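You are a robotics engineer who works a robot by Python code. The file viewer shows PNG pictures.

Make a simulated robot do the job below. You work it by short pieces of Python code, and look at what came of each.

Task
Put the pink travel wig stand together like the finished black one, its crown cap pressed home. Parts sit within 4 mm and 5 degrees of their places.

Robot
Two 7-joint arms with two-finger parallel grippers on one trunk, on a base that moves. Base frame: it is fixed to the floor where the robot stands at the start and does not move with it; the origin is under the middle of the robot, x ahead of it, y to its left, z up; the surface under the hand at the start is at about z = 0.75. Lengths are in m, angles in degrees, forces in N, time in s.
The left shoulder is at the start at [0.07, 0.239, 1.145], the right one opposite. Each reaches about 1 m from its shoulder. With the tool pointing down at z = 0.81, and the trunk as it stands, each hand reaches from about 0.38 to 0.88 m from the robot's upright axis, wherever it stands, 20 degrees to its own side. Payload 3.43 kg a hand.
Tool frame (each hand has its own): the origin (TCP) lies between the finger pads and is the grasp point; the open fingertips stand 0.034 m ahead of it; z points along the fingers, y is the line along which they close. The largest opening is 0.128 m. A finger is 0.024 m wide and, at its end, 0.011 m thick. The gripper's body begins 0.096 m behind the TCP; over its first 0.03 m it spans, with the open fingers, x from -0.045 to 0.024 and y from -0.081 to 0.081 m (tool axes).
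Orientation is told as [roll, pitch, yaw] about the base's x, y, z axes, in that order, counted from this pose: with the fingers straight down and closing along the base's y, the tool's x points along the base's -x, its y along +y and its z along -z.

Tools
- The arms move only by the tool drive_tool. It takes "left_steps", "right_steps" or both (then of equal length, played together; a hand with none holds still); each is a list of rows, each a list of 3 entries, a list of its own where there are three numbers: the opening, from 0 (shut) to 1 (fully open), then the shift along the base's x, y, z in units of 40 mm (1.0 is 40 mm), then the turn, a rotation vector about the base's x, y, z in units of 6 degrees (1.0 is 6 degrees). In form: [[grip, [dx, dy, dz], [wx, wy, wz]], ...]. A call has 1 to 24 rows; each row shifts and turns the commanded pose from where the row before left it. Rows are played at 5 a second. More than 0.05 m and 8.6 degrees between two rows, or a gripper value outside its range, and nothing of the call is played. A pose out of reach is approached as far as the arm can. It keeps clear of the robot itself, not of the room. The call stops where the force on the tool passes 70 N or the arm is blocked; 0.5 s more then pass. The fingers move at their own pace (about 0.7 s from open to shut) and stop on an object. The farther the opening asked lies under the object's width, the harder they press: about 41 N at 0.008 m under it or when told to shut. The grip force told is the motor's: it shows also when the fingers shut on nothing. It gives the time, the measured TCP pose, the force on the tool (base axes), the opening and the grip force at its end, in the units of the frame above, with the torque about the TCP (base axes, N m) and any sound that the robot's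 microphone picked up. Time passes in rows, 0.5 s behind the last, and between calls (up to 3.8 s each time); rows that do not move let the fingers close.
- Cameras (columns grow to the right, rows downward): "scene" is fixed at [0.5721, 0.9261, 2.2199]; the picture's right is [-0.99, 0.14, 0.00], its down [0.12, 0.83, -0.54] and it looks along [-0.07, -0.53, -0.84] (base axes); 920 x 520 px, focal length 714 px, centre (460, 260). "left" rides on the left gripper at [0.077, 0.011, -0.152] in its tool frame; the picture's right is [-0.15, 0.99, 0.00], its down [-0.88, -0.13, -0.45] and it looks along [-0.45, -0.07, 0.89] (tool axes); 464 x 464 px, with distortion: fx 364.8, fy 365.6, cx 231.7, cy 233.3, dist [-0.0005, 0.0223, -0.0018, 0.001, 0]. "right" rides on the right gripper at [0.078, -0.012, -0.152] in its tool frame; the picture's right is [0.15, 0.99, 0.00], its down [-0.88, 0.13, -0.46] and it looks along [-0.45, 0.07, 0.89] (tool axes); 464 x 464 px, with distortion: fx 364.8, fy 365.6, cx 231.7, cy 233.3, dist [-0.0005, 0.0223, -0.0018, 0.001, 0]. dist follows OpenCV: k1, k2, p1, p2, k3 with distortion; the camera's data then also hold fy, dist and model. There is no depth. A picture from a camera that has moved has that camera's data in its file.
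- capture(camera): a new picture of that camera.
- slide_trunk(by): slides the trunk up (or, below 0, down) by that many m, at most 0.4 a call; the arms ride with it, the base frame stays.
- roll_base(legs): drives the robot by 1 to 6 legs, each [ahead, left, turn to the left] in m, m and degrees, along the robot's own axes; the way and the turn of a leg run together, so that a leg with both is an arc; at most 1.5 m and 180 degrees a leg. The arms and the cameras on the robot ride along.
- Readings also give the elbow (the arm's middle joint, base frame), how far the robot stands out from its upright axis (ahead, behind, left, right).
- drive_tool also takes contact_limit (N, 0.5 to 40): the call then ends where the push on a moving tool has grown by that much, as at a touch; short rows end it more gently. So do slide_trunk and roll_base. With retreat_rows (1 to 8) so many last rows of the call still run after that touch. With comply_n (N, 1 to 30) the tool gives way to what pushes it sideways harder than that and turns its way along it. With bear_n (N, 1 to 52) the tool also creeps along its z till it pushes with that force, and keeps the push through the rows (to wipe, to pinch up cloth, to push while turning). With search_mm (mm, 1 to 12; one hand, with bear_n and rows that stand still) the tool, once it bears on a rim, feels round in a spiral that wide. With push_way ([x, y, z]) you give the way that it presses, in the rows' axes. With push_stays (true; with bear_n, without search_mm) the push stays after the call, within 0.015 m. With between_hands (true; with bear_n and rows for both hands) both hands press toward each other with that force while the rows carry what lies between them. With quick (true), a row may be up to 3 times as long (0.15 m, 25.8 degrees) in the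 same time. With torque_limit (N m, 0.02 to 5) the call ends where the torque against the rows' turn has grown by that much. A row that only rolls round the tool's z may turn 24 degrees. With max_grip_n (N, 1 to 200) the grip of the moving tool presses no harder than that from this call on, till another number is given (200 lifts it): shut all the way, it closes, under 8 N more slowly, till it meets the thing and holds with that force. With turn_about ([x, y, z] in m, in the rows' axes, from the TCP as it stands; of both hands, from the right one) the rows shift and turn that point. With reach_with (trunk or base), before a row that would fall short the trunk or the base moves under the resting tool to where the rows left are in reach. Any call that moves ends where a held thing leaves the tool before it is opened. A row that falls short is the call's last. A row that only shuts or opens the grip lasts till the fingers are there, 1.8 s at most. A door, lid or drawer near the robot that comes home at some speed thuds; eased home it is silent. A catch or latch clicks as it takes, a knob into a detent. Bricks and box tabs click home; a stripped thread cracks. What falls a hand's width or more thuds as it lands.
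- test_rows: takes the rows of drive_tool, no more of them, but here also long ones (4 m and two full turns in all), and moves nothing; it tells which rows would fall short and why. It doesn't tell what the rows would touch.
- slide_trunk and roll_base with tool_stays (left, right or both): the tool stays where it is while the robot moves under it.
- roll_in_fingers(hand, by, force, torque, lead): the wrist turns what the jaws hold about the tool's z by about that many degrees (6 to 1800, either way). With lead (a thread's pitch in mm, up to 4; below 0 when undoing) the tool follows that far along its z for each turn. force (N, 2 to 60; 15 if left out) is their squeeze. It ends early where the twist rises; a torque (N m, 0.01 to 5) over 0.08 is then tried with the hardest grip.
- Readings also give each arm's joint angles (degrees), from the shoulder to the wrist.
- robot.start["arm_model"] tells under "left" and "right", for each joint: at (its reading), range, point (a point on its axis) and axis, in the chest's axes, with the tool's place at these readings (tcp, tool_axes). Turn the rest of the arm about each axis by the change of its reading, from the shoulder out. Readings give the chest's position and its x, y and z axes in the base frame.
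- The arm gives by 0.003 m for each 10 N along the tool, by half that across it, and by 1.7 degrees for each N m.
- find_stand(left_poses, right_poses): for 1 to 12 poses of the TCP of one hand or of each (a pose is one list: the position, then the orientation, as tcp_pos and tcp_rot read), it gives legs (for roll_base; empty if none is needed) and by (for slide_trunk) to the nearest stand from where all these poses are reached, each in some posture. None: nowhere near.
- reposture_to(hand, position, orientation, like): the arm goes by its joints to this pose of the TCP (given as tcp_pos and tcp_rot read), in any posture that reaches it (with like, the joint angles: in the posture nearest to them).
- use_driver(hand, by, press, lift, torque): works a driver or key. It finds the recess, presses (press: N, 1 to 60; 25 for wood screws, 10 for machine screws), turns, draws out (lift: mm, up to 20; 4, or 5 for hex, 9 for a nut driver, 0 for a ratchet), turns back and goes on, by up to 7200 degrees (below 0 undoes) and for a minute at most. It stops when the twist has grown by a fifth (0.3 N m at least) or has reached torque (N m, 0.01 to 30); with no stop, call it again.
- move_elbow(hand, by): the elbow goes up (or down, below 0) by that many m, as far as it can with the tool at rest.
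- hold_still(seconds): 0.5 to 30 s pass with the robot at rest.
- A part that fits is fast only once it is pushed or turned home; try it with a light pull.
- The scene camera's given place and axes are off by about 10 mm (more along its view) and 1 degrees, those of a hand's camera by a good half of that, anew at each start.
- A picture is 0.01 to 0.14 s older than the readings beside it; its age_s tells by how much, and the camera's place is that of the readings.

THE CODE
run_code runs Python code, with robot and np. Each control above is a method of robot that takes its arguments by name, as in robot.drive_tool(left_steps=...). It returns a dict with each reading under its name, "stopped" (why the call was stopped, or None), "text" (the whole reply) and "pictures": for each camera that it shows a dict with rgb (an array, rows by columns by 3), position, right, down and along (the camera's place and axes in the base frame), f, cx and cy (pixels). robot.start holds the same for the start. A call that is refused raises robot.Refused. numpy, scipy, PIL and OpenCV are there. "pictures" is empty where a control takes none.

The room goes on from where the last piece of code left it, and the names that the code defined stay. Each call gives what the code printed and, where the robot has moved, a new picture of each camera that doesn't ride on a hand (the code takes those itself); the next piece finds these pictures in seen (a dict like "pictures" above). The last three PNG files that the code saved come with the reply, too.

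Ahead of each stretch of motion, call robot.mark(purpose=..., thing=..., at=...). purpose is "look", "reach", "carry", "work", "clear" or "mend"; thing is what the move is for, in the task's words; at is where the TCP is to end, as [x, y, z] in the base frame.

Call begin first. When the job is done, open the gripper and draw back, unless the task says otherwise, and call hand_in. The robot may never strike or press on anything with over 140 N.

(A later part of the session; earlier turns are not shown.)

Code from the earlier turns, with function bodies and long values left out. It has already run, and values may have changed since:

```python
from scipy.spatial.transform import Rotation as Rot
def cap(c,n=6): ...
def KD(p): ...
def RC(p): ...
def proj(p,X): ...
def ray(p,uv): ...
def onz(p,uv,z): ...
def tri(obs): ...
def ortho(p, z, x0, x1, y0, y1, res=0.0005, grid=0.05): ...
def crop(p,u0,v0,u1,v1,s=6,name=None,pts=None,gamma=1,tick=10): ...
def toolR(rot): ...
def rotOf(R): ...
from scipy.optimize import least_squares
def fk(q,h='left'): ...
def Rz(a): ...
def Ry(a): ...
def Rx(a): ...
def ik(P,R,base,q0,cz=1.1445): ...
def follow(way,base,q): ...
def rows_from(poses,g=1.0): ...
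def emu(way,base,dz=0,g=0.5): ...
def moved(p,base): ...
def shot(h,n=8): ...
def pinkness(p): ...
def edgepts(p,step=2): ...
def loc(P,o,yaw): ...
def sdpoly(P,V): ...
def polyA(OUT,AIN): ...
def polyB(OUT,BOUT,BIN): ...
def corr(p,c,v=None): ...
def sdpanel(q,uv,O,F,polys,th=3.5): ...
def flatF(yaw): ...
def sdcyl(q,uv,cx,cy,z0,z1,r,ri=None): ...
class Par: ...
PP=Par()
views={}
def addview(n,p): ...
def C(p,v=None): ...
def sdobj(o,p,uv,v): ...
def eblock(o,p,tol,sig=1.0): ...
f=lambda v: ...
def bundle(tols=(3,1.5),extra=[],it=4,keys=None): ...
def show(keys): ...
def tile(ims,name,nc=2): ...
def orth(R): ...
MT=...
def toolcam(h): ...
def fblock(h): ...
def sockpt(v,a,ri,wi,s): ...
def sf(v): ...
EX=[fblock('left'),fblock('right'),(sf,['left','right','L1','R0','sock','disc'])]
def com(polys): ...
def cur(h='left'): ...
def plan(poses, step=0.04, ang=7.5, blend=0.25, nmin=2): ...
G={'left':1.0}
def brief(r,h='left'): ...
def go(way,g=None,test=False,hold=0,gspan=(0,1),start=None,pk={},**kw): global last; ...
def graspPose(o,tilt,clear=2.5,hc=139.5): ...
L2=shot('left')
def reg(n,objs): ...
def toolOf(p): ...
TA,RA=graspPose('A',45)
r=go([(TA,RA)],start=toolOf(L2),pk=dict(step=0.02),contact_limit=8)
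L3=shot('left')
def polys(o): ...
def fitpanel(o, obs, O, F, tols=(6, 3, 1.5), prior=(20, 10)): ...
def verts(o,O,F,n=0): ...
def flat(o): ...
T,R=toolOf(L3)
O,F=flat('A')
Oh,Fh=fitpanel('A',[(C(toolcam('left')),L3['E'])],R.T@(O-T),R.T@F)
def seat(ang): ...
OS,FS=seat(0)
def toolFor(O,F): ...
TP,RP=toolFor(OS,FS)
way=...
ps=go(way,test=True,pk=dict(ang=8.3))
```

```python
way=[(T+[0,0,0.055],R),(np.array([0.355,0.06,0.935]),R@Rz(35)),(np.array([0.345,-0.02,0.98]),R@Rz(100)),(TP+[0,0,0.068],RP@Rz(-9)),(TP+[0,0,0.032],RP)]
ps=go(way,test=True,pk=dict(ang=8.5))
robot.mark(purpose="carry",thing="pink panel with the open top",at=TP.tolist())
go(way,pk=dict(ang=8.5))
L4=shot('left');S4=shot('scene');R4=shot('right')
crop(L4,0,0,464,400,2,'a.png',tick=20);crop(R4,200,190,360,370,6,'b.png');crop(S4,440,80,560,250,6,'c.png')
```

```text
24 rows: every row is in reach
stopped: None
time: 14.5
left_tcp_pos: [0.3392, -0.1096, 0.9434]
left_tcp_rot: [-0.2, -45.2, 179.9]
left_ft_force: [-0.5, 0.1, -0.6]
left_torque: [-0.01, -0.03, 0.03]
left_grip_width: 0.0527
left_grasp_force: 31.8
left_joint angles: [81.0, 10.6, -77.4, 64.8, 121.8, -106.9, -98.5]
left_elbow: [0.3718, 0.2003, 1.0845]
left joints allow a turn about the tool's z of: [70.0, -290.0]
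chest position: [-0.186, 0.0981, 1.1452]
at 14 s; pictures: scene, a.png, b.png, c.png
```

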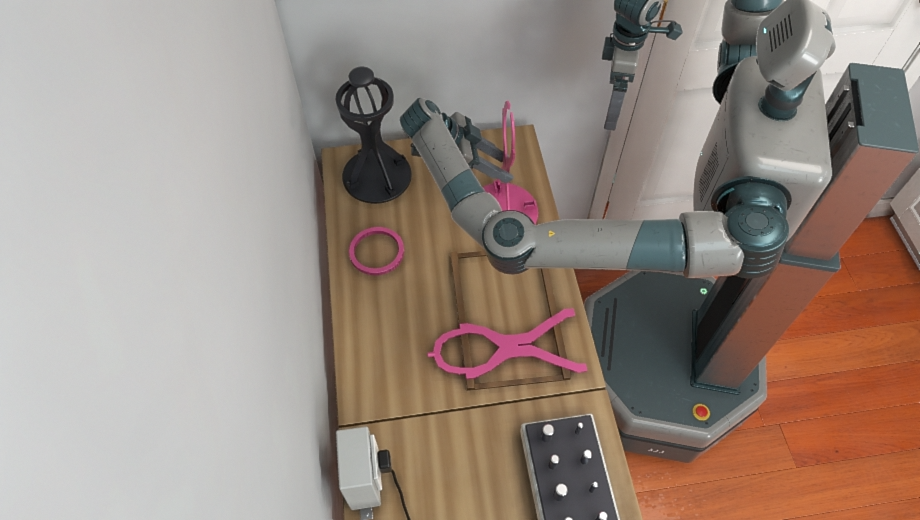

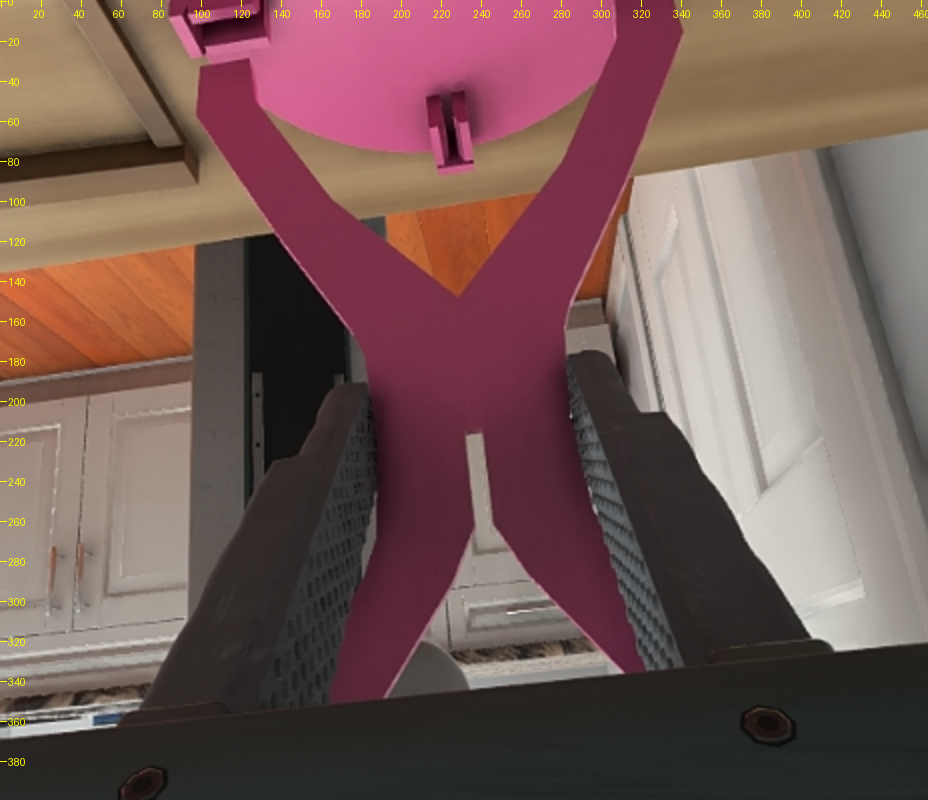

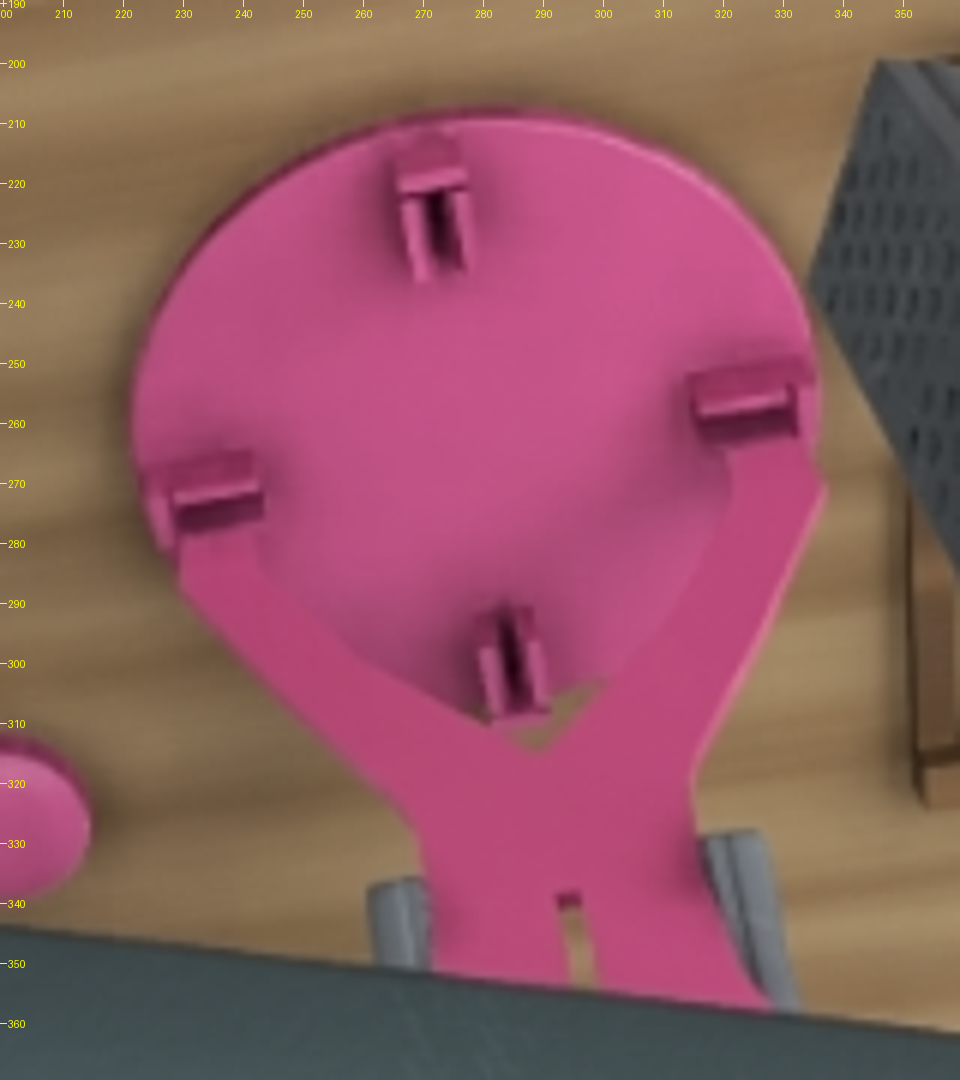

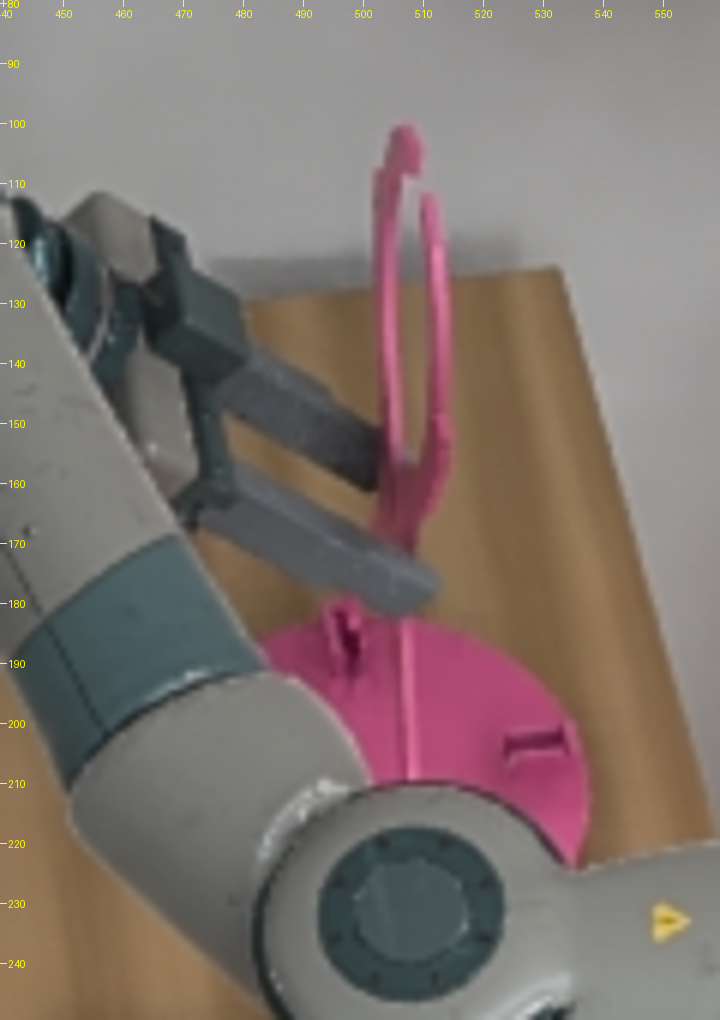

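```python
def regview(n,objs=['disc']):
    reg(n,objs);p=views[n]
    for tol in (3,1.2):
        bl=[b for b in (eblock(o,p,tol,0.7) for o in objs) if b]
        rs=PP.solve([n],bl,4)
    print(n,PP.v[n].round(2),[(len(r),r.std().round(2)) for r in rs])
def outline(o,O,F,n=0,k=6):
    out=[]
    for V in polys(o):
        for a,b in zip(V,np.roll(V,-1,0)):
            m=max(int(np.linalg.norm(b-a)/k),1);out+=[a+(b-a)*i/m for i in range(m)]
    V=np.array(out)/1000;return O+np.c_[V,np.full(len(V),n)]@F.T
def sockpts(): return np.array([sockpt(PP.v,an,a,b,s) for an in(0,90,180,270) for a,b in((2,4),(2,5),(3,4),(6,4)) for s in(1,-1)])
def rel(O,F,OS,FS):
    print('feet (u,h,n) mm',[((O+F@[s*0.069,0,0]-OS)@FS*1000-[s*69,0,0]).round(1).tolist() for s in(-1,1)],'waist',((O+F@[0,.14,0]-OS)@FS*1000-[0,140,0]).round(1),'top',((O+F@[0,.33,0]-OS)@FS*1000-[0,330,0]).round(1),'rot',Rot.from_matrix(FS.T@F).as_rotvec(degrees=True).round(2))
regview('L4');regview('R4');reg('S4',['B'])
Oh,Fh=fitpanel('A',[(C(toolcam('left')),L4['E'])],Oh,Fh,tols=(3,1.5))
T,R=toolOf(L4);rel(T+R@Oh,R@Fh,OS,FS)
O,F=fitpanel('A',[(C(p),p['E']) for p in(L4,R4,S4)],T+R@Oh,R@Fh,tols=(2.5,1.5));rel(O,F,OS,FS)
P=np.vstack([outline('A',O,F),sockpts()])
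crop(L4,70,0,270,110,6,'a.png',pts=proj(C(L4),P));crop(R4,200,190,360,370,6,'b.png',pts=proj(C(R4),P));crop(S4,440,80,560,250,6,'c.png',pts=proj(C(S4),P))
```

```text
L4 [ 0.01  0.03  0.02  0.04 -0.02  0.03] [(72, np.float64(0.26))]
R4 [ 0.13  0.31  0.07  0.05  0.03 -0.04] [(99, np.float64(0.32))]
fit A [ 0.09  0.15 -0.63 -0.16 -0.08 -0.03] [(374, 0.52)]
feet (u,h,n) mm [[0.8, 30.7, -0.4], [0.8, 31.2, -0.5]] waist [ 0.2 30.9 -0.3] top [-0.5 30.9 -0. ] rot [0.07 0.02 0.22]
fit A [-0.02 -0.08 -0.2  -0.02  0.16 -0.01] [(374, 0.53), (99, 0.56), (32, 0.68)]
feet (u,h,n) mm [[0.7, 30.6, -0.4], [0.7, 31.1, -0.8]] waist [ 0.2 30.8 -0.5] top [-0.5 30.8 -0.3] rot [0.05 0.17 0.22]
at 14 s; pictures: a.png, b.png, c.png
```

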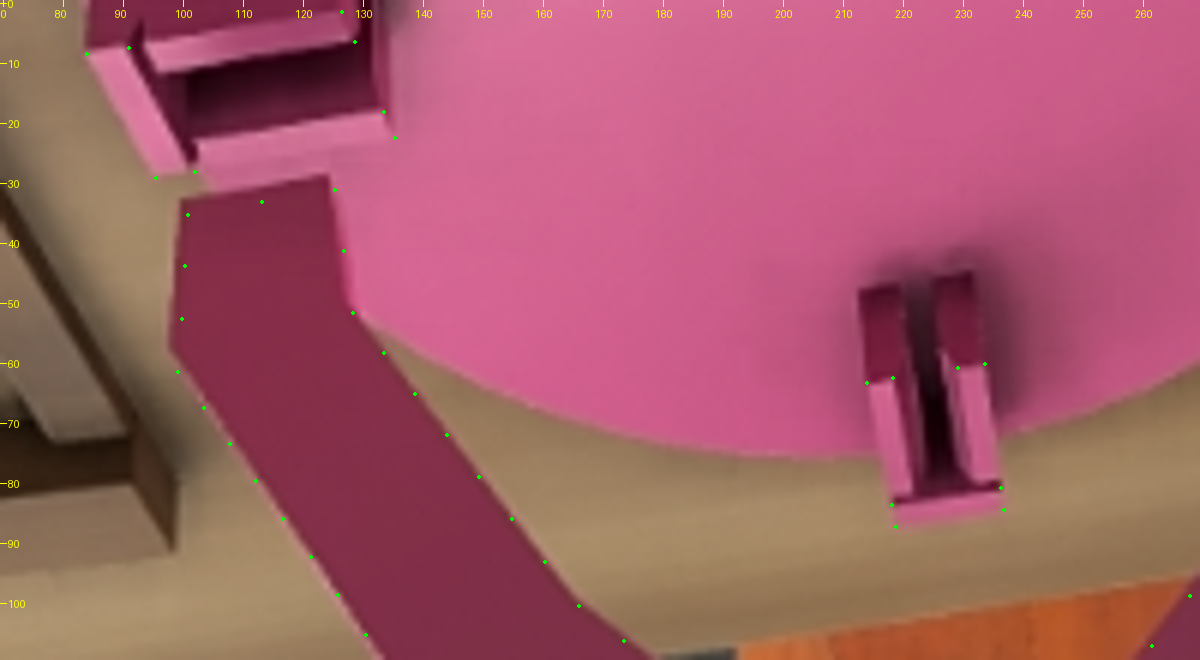

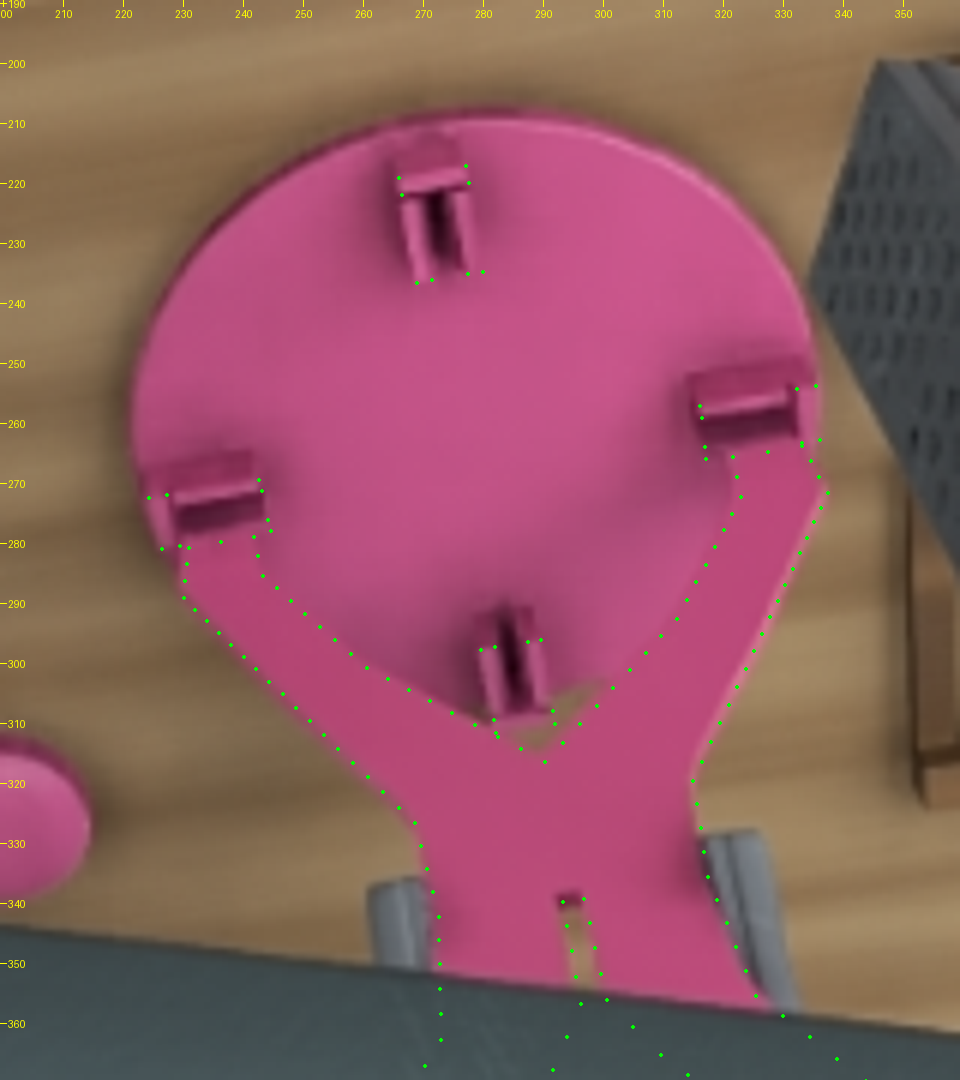

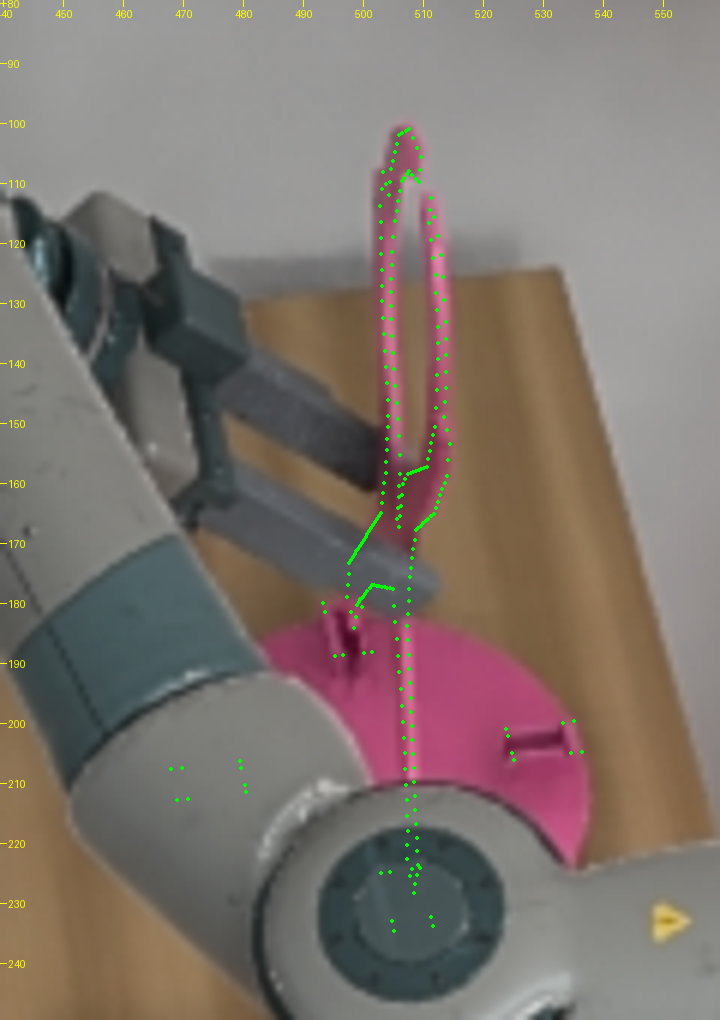

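```python
Oh,Fh=R.T@(O-T),R.T@F
TP,RP=toolFor(OS,FS)
r=go([(TP+[0,0,0.018],RP),(TP+[0,0,-0.002],RP)],start=(T,R),pk=dict(step=0.004),contact_limit=6,hold=2)
print(TP)
L5=shot('left');S5=shot('scene');R5=shot('right')
regview('L5');regview('R5');reg('S5',['B'])
T,R=toolOf(L5);rel(T+R@Oh,R@Fh,OS,FS)
O,F=fitpanel('A',[(C(p),p['E']) for p in(L5,R5,S5)],T+R@Oh,R@Fh,tols=(4,2.5,1.5));rel(O,F,OS,FS)
P=np.vstack([outline('A',O,F),sockpts()])
crop(L5,70,0,270,110,6,'a.png',pts=proj(C(L5),P));crop(R5,200,190,360,370,6,'b.png')
```

```text
stopped: None
time: 17.0
left_tcp_pos: [0.34, -0.1095, 0.9143]
left_tcp_rot: [0.2, -45.3, 179.5]
left_ft_force: [0.1, 0.9, 4.5]
left_mean force: [0.18, 0.21, 3.96]
left_torque: [-0.16, 0.1, 0.02]
left_grip_width: 0.0527
left_grasp_force: 32.1
left_joint angles: [79.3, 10.4, -79.1, 63.7, 120.7, -105.2, -101.3]
left_elbow: [0.369, 0.199, 1.0695]
left joints allow a turn about the tool's z of: [70.0, -290.0]
chest position: [-0.1865, 0.0983, 1.1448]
[ 0.3396755  -0.10988854  0.91243565]
L5 [ 0.16  0.26 -0.88 -0.03 -0.04 -0.09] [(65, np.float64(0.44))]
R5 [ 0.16  0.24  0.07  0.12  0.01 -0.05] [(127, np.float64(0.33))]
feet (u,h,n) mm [[-0.3, 0.9, -0.0], [-0.3, 0.7, -0.3]] waist [-0.1  0.8  0.1] top [0.1 0.8 0.4] rot [ 0.09  0.11 -0.08]
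fit A [-0.06  0.16  0.29 -0.4   0.17 -0.  ] [(324, 0.48), (94, 0.66), (44, 0.57)]
feet (u,h,n) mm [[-0.4, 1.1, 1.4], [-0.4, 0.9, 0.7]] waist [-0.2  1.   0.4] top [ 0.1  1.  -0.6] rot [-0.3   0.29 -0.08]
at 17 s; pictures: scene, a.png, b.png
```

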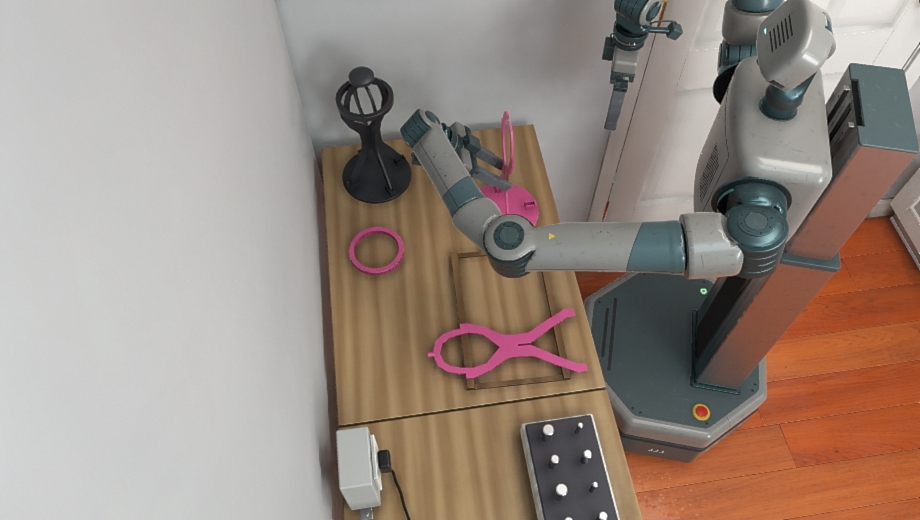

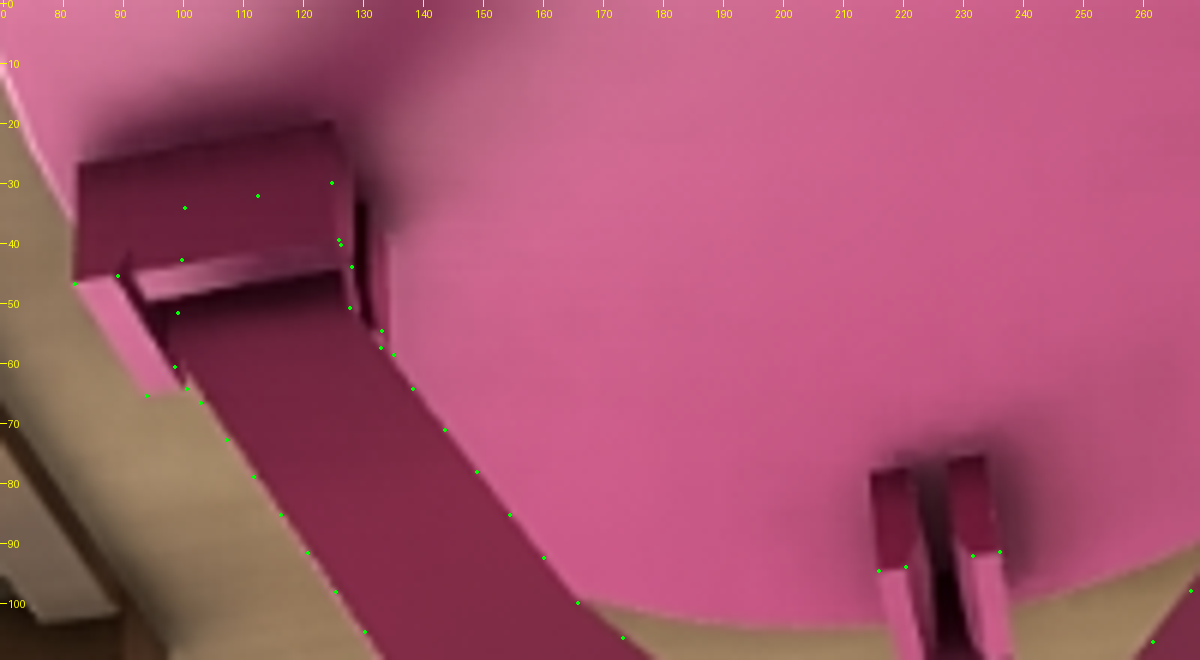

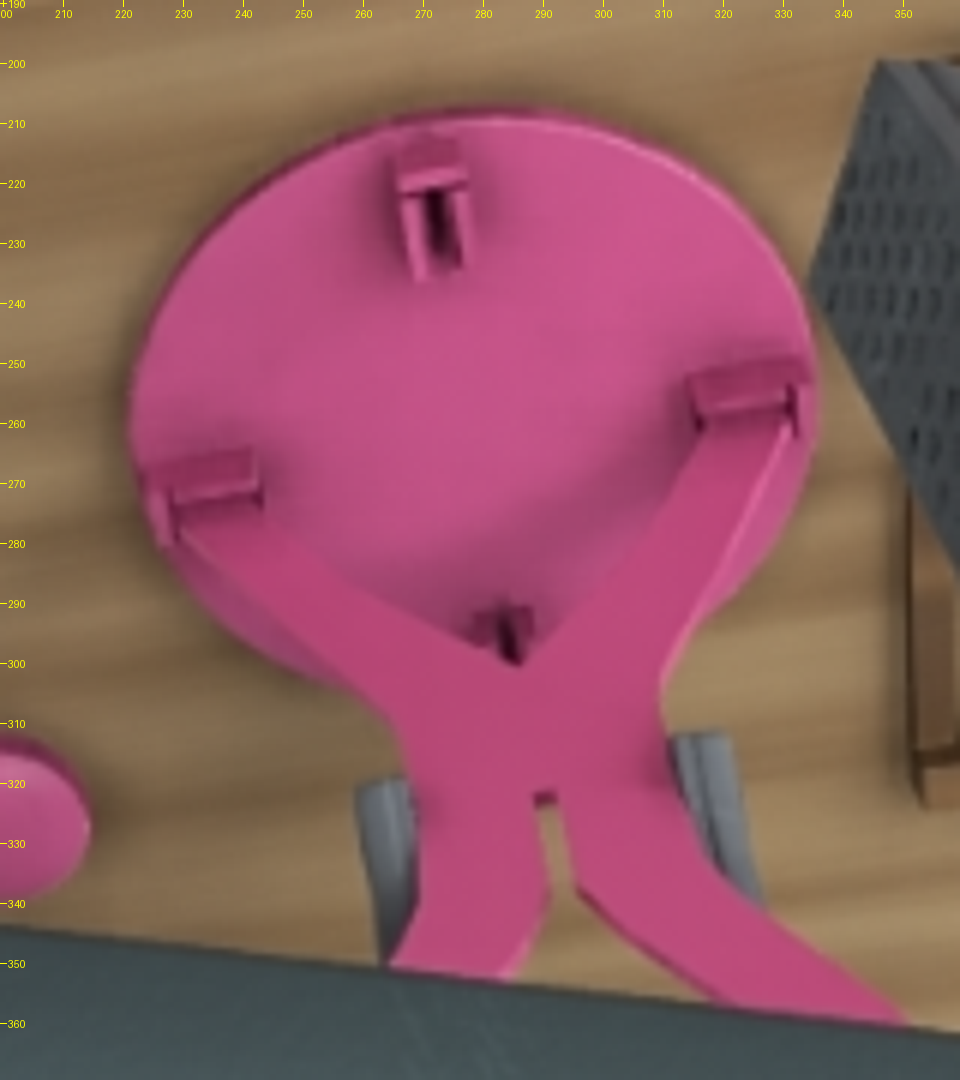

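```python
TB,RBg=graspPose('B',22);print(TB,rotOf(RBg))
T,R=cur()
way=[(T+[0.045,0,0.035],R),(np.array([0.405,-0.03,0.95]),R@Rz(-35)),(np.array([0.40,0.13,0.92]),Ry(-12)@R@Rz(-105)),(TB+[0.012,0,0.045],RBg)]
ps=go(way,0.62,test=True,pk=dict(ang=8.5))
body=np.array([[x,y,z] for x in(-.045,.024) for y in(-.081,.081) for z in(-.096,-.126)]+[[x,y,.034] for x in(-.012,.012) for y in(-.05,.05)])
for P_,R_ in ps:
    V=P_+body@R_.T;print(V.min(0).round(3),V.max(0).round(3))
```

```text
[0.3613354  0.26482923 0.78934909] [ 0.         22.         -2.21000578]
24 rows: every row is in reach
[ 0.307 -0.191  0.881] [ 0.446 -0.029  1.034]
[ 0.322 -0.191  0.893] [ 0.462 -0.029  1.046]
[ 0.344 -0.187  0.908] [ 0.486 -0.022  1.065]
[ 0.352 -0.177  0.911] [ 0.504 -0.006  1.078]
[ 0.352 -0.162  0.907] [0.517 0.014 1.085]
[ 0.353 -0.144  0.903] [0.528 0.032 1.092]
[ 0.352 -0.125  0.898] [0.538 0.048 1.096]
[ 0.35  -0.103  0.893] [0.544 0.064 1.098]
[ 0.347 -0.08   0.888] [0.547 0.078 1.097]
[ 0.344 -0.054  0.882] [0.548 0.09  1.096]
[ 0.342 -0.028  0.878] [0.548 0.101 1.092]
[ 0.341 -0.     0.874] [0.546 0.11  1.088]
[0.34  0.028 0.871] [0.544 0.117 1.082]
[0.34  0.054 0.869] [0.541 0.127 1.075]
[0.339 0.061 0.865] [0.543 0.156 1.073]
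[0.337 0.068 0.859] [0.543 0.183 1.067]
[0.335 0.076 0.851] [0.541 0.209 1.058]
[0.334 0.085 0.843] [0.536 0.234 1.047]
[0.334 0.096 0.835] [0.529 0.257 1.035]
[0.335 0.108 0.828] [0.521 0.277 1.023]
[0.337 0.121 0.821] [0.511 0.296 1.01 ]
[0.339 0.136 0.814] [0.5   0.313 0.996]
[0.342 0.153 0.808] [0.487 0.327 0.982]
[0.346 0.171 0.801] [0.473 0.34  0.968]
[0.348 0.18  0.798] [0.465 0.345 0.96 ]
at 17 s; pictures: scene
```

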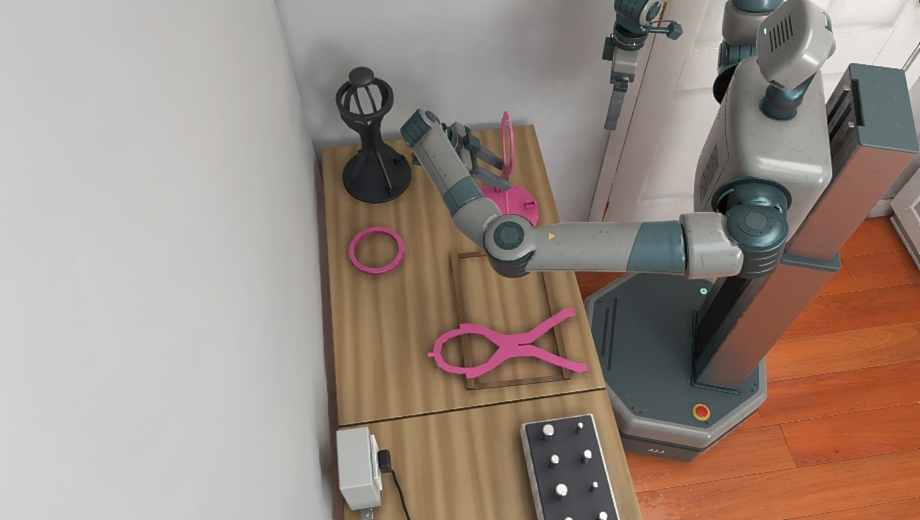

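```python
robot.mark(purpose="clear",thing="pink panel with the open top",at=way[0][0].tolist())
last=robot.drive_tool(left_steps=[[0.62,[0,0,0],[0,0,0]]]);G['left']=0.62;print(last['stopped'],last['left_grip_width'])
robot.mark(purpose="reach",thing="pink panel with the peg",at=TB.tolist())
go(way,0.62,pk=dict(ang=8.5))
L6=shot('left');S6=shot('scene');R6=shot('right')
regview('L6',['B']);regview('R6');reg('S6',['B'])
OA,FA=fitpanel('A',[(C(p),p['E']) for p in(R6,S6)],OS,FS,tols=(6,4,2.5,1.5));rel(OA,FA,OS,FS)
P=np.vstack([outline('A',OA,FA),sockpts()])
crop(L6,0,0,464,400,2,'a.png',tick=20,pts=proj(C(L6),outline('B',*flat('B'),n=0.0016)));crop(R6,200,190,360,370,6,'b.png');crop(S6,440,80,560,250,6,'c.png',pts=proj(C(S6),P))
T,R=toolOf(L6);print(T,rotOf(R))
```

```text
None 0.0798
stopped: None
time: 24.5
left_tcp_pos: [0.3733, 0.2638, 0.8306]
left_tcp_rot: [-0.1, 22.7, -2.3]
left_ft_force: [-0.7, -0.2, -0.6]
left_torque: [0.0, -0.01, 0.04]
left_grip_width: 0.0798
left_grasp_force: 0.1
left_joint angles: [98.1, 58.0, -116.3, 106.9, 109.3, -80.4, 60.4]
left_elbow: [0.3125, 0.5416, 1.1662]
left joints allow a turn about the tool's z of: [230.0, -120.0]
chest position: [-0.1878, 0.0999, 1.1448]
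L6 [0.38 0.89 1.25 0.01 0.02 0.23] [(620, np.float64(0.48))]
R6 [ 0.88  0.36 -0.35  0.05  0.02 -0.03] [(122, np.float64(0.26))]
fit A [-1.34 11.73  0.17 -2.53  4.39  1.72] [(75, 0.66), (17, 0.71)]
feet (u,h,n) mm [[3.3, 10.0, 11.5], [2.9, 13.9, 0.9]] waist [-1.3 11.7  0.2] top [-7.4 11.5 -8. ] rot [-2.53  4.39  1.72]
[0.37230689 0.26357098 0.83127007] [-0.07697433 22.77164116 -2.14565571]
at 25 s; pictures: scene, a.png, b.png, c.png
```

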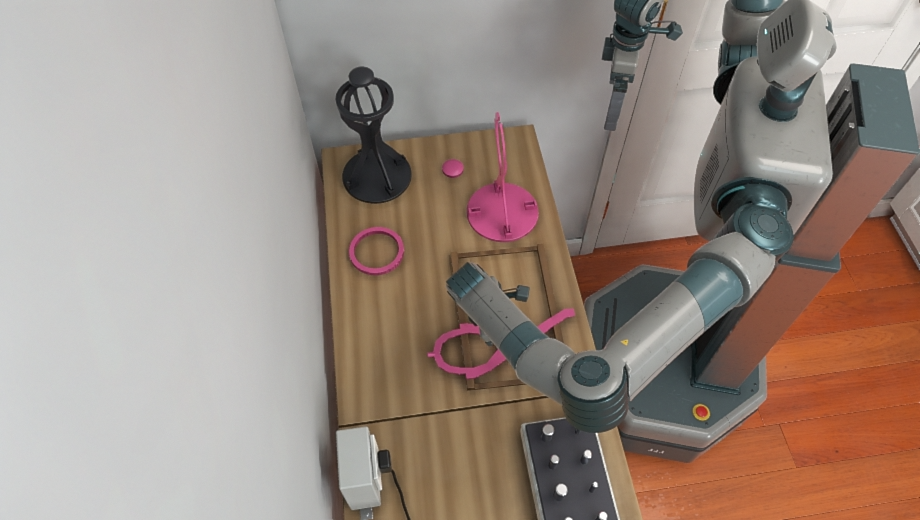

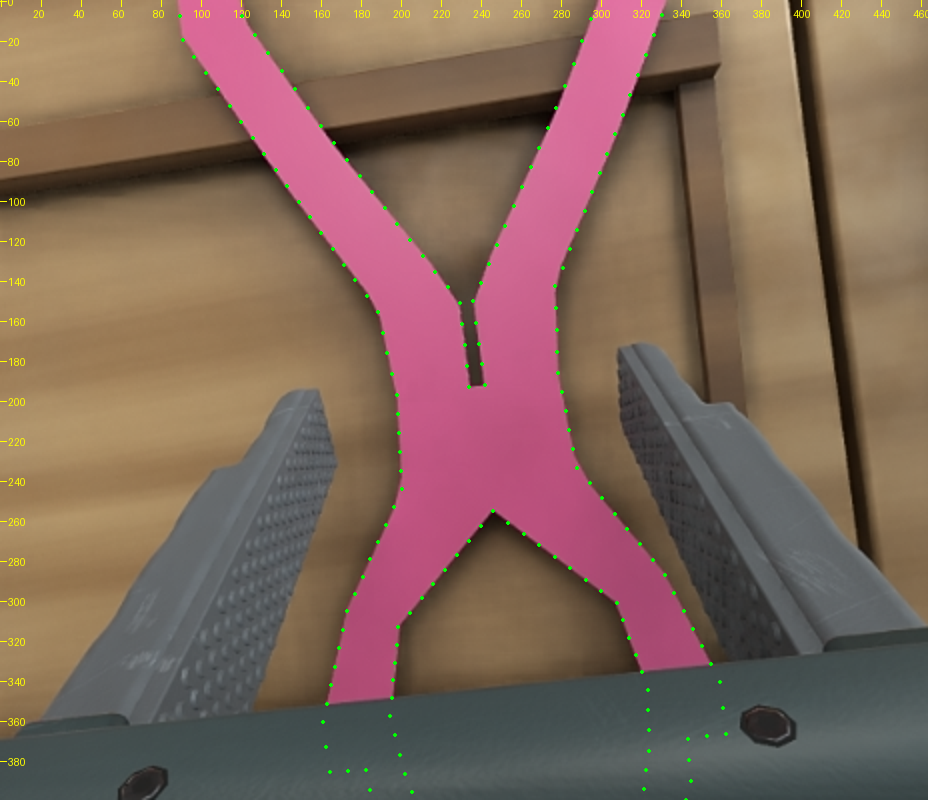

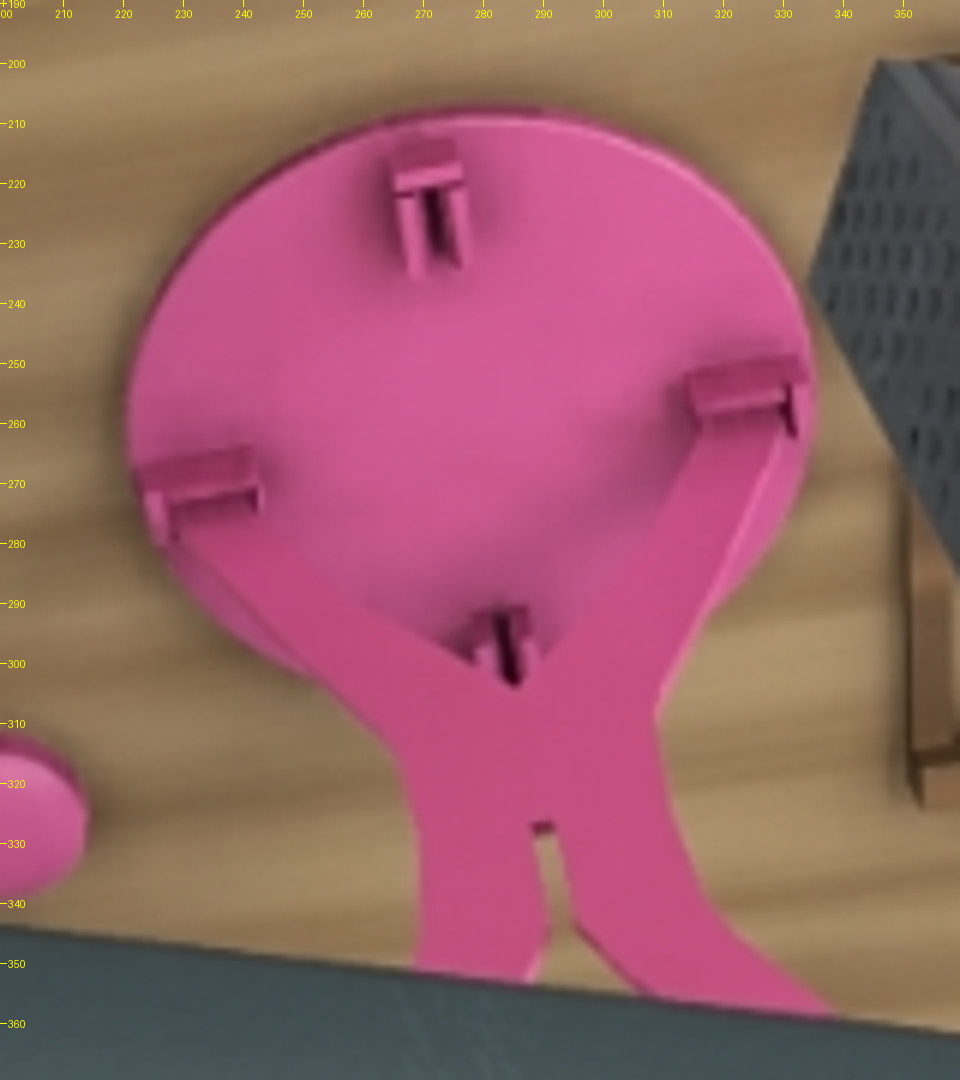

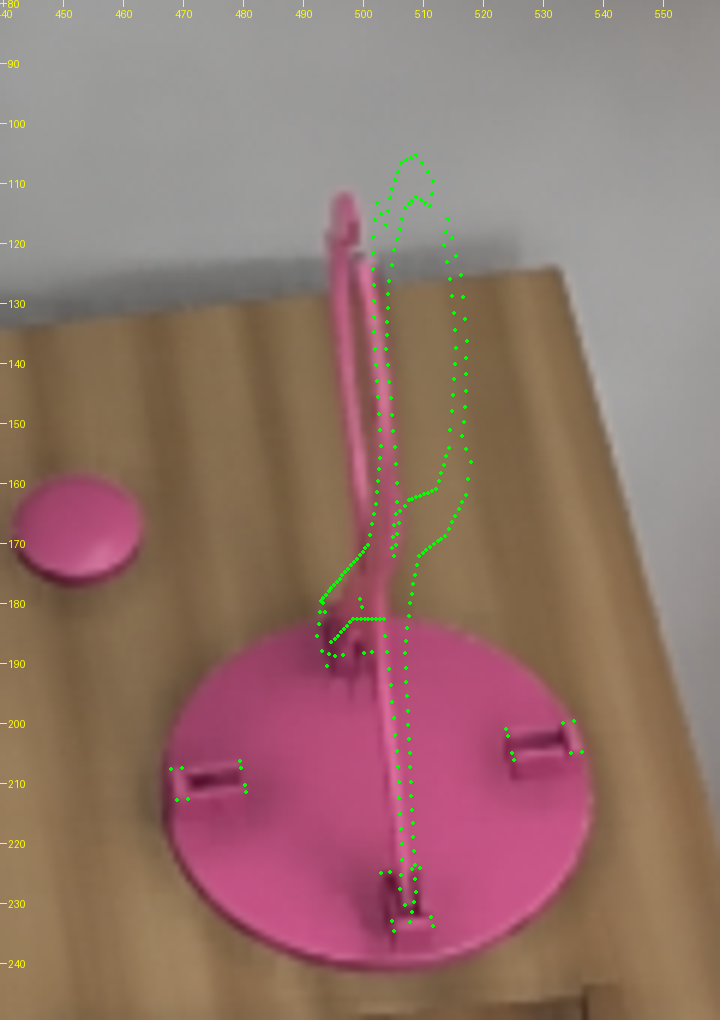

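```python
OA,FA=fitpanel('A',[(C(p),p['E']) for p in(R6,S6)],OS,Ry(3.7)@FS,tols=(2,1.5),prior=(0.7,0.3));rel(OA,FA,OS,FS)
r=go([(TB,RBg)],start=toolOf(L6),pk=dict(step=0.02),contact_limit=8)
if not r['stopped']:
    last=robot.drive_tool(left_steps=[[0,[0,0,0],[0,0,0]]],max_grip_n=35);G['left']=0;brief(last)
L7=shot('left');reg('L7',[])
T,R=toolOf(L7);O,F=flat('B')
Oh,Fh=fitpanel('B',[(C(toolcam('left')),L7['E'])],R.T@(O-T),R.T@F)
crop(L7,0,0,464,400,2,'a.png',tick=20)
crop(S6,440,80,560,250,6,'c.png',pts=proj(C(S6),outline('A',OA,FA)))
OSB,FSB=seat(90);TP,RP=toolFor(OSB,FSB);print(TP,RP[:,2],rotOf(RP))
def between(Ra,Rb_,s): return Rot.from_rotvec(Rot.from_matrix(Rb_@Ra.T).as_rotvec()*s).as_matrix()@Ra
way=[(T+[0,0,0.06],R),(np.array([0.36,0.22,1.03]),between(R,RP,0.45)),(TP+[0.018,0.13,0.275],RP),(TP+[0.018,0,0.275],RP)]
ps=go(way,test=True,pk=dict(ang=8))
q=np.array(last['left_joint angles']);base=last['robot x, y, heading']
VA=outline('A',OA,FA)
def segd(V,a,b):
    t=np.clip((V-a)@(b-a)/((b-a)@(b-a)),0,1);return np.linalg.norm(V-a-t[:,None]*(b-a),axis=1).min()
for P_,R_ in ps:
    V=outline('B',P_+R_@Oh,R_@Fh);q,e,pts=ik(P_,R_,base,q)
    print(V.min(0).round(3),V.max(0).round(3),'A %.3f'%np.linalg.norm(V[:,None]-VA[None],axis=2).min(),'fore %.3f upper %.3f'%(segd(V,pts[3],pts[5]),segd(V,pts[1],pts[3])),q.round(),pts[3].round(2))
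```

```text
fit A [-1.35  0.52 -0.11 -0.21  0.13  0.2 ] [(86, 0.32), (16, 0.54)]
feet (u,h,n) mm [[-0.9, 0.3, 0.6], [-0.9, 0.7, 0.3]] waist [-1.3  0.2  9. ] top [-1.9 -0.1 20.5] rot [3.49 0.12 0.19]
stopped: None
time: 26.9
left_tcp_pos: [0.3607, 0.2654, 0.7896]
left_tcp_rot: [-0.3, 21.8, -2.3]
left_ft_force: [-0.4, -0.3, 0.6]
left_torque: [0.0, 0.01, 0.0]
left_grip_width: 0.0798
left_grasp_force: 0.0
left_joint angles: [93.9, 58.0, -117.0, 107.9, 105.2, -76.0, 61.4]
left_elbow: [0.3136, 0.5426, 1.1497]
left joints allow a turn about the tool's z of: [230.0, -110.0]
chest position: [-0.1879, 0.1, 1.1448]
stopped: None
time: 28.3
left_tcp_pos: [0.3605, 0.2652, 0.7894]
left_tcp_rot: [0.0, 21.9, -2.3]
left_ft_force: [-0.8, 0.5, 0.6]
left_mean force: [0.02, -0.08, 0.28]
left_torque: [-0.1, -0.05, -0.03]
left_grip_width: 0.0525
left_grasp_force: 31.8
left_joint angles: [93.8, 58.0, -117.0, 107.9, 105.1, -76.0, 61.5]
left_elbow: [0.3152, 0.5419, 1.1474]
left joints allow a turn about the tool's z of: [230.0, -110.0]
chest position: [-0.1879, 0.1, 1.1448]
fit B [-0.53 -0.82  0.12 -0.01 -0.13 -0.14] [(569, 0.47)]
[ 0.31876464 -0.08624708  0.90519953] [-0.00362862 -0.9277737  -0.37312572] [ -0.28520302 -68.0911963  -89.91668475]
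21 rows: every row is in reach
[0.209 0.193 0.767] [0.541 0.348 0.767] A 0.243 fore 0.246 upper 0.393 [  93.   58. -116.  107.  105.  -76.   61.] [0.31 0.54 1.14]
[0.209 0.193 0.786] [0.541 0.348 0.787] A 0.243 fore 0.246 upper 0.378 [  94.   59. -115.  108.  106.  -79.   61.] [0.31 0.54 1.15]
[0.208 0.19  0.817] [0.542 0.349 0.827] A 0.247 fore 0.246 upper 0.358 [  98.   60. -113.  110.  108.  -81.   62.] [0.3  0.55 1.16]
[0.206 0.179 0.835] [0.541 0.35  0.869] A 0.255 fore 0.246 upper 0.351 [ 100.   62. -111.  113.  107.  -82.   60.] [0.29 0.57 1.17]
[0.204 0.164 0.843] [0.539 0.349 0.913] A 0.257 fore 0.246 upper 0.353 [ 102.   65. -108.  117.  106.  -81.   57.] [0.28 0.58 1.18]
[0.203 0.151 0.852] [0.534 0.346 0.957] A 0.232 fore 0.246 upper 0.356 [ 104.   67. -106.  120.  106.  -80.   53.] [0.27 0.59 1.19]
[0.204 0.14  0.862] [0.53  0.341 1.002] A 0.212 fore 0.246 upper 0.353 [ 106.   69. -103.  122.  106.  -78.   49.] [0.26 0.6  1.19]
[0.206 0.131 0.874] [0.524 0.333 1.046] A 0.199 fore 0.246 upper 0.345 [ 107.   71. -100.  124.  106.  -76.   44.] [0.24 0.61 1.19]
[0.21  0.123 0.886] [0.516 0.323 1.09 ] A 0.192 fore 0.246 upper 0.338 [108.  73. -97. 126. 107. -74.  39.] [0.23 0.62 1.19]
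[0.213 0.113 0.897] [0.506 0.305 1.13 ] A 0.190 fore 0.246 upper 0.336 [109.  74. -95. 127. 108. -71.  34.] [0.23 0.63 1.19]
[0.217 0.098 0.907] [0.493 0.279 1.166] A 0.188 fore 0.246 upper 0.339 [109.  74. -93. 128. 108. -67.  30.] [0.23 0.63 1.19]
[0.221 0.081 0.917] [0.479 0.247 1.198] A 0.182 fore 0.246 upper 0.346 [108.  74. -91. 129. 108. -63.  26.] [0.23 0.63 1.19]
[0.226 0.066 0.929] [0.465 0.214 1.228] A 0.178 fore 0.246 upper 0.355 [108.  73. -89. 130. 108. -58.  22.] [0.23 0.63 1.19]
[0.232 0.054 0.944] [0.455 0.179 1.258] A 0.166 fore 0.246 upper 0.365 [107.  72. -88. 130. 109. -53.  17.] [0.24 0.62 1.19]
[0.238 0.043 0.961] [0.443 0.142 1.286] A 0.150 fore 0.246 upper 0.376 [105.  71. -86. 130. 109. -49.  12.] [0.24 0.62 1.19]
[0.245 0.034 0.981] [0.431 0.105 1.312] A 0.132 fore 0.246 upper 0.389 [104.  70. -84. 130. 110. -44.   6.] [0.25 0.61 1.19]
[0.251 0.027 1.003] [0.418 0.066 1.336] A 0.113 fore 0.246 upper 0.403 [102.  68. -82. 129. 112. -40.  -1.] [0.26 0.6  1.19]
[0.257 0.015 1.022] [0.412 0.027 1.354] A 0.092 fore 0.246 upper 0.421 [100.  65. -80. 128. 112. -36.  -5.] [0.28 0.58 1.19]
[ 0.259 -0.012  1.031] [ 0.414 -0.012  1.361] A 0.069 fore 0.246 upper 0.444 [100.  61. -81. 127. 109. -33.  -3.] [0.3  0.56 1.19]
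[ 0.259 -0.051  1.032] [ 0.415 -0.05   1.361] A 0.047 fore 0.246 upper 0.470 [101.  55. -83. 125. 102. -32.   3.] [0.32 0.52 1.2 ]
[ 0.259 -0.09   1.032] [ 0.415 -0.09   1.361] A 0.033 fore 0.246 upper 0.496 [102.  50. -84. 123.  96. -31.  10.] [0.34 0.49 1.21]
[ 0.259 -0.11   1.032] [ 0.415 -0.109  1.361] A 0.033 fore 0.246 upper 0.509 [102.  47. -84. 122.  93. -30.  13.] [0.34 0.47 1.21]
at 28 s; pictures: scene, a.png, c.png
```

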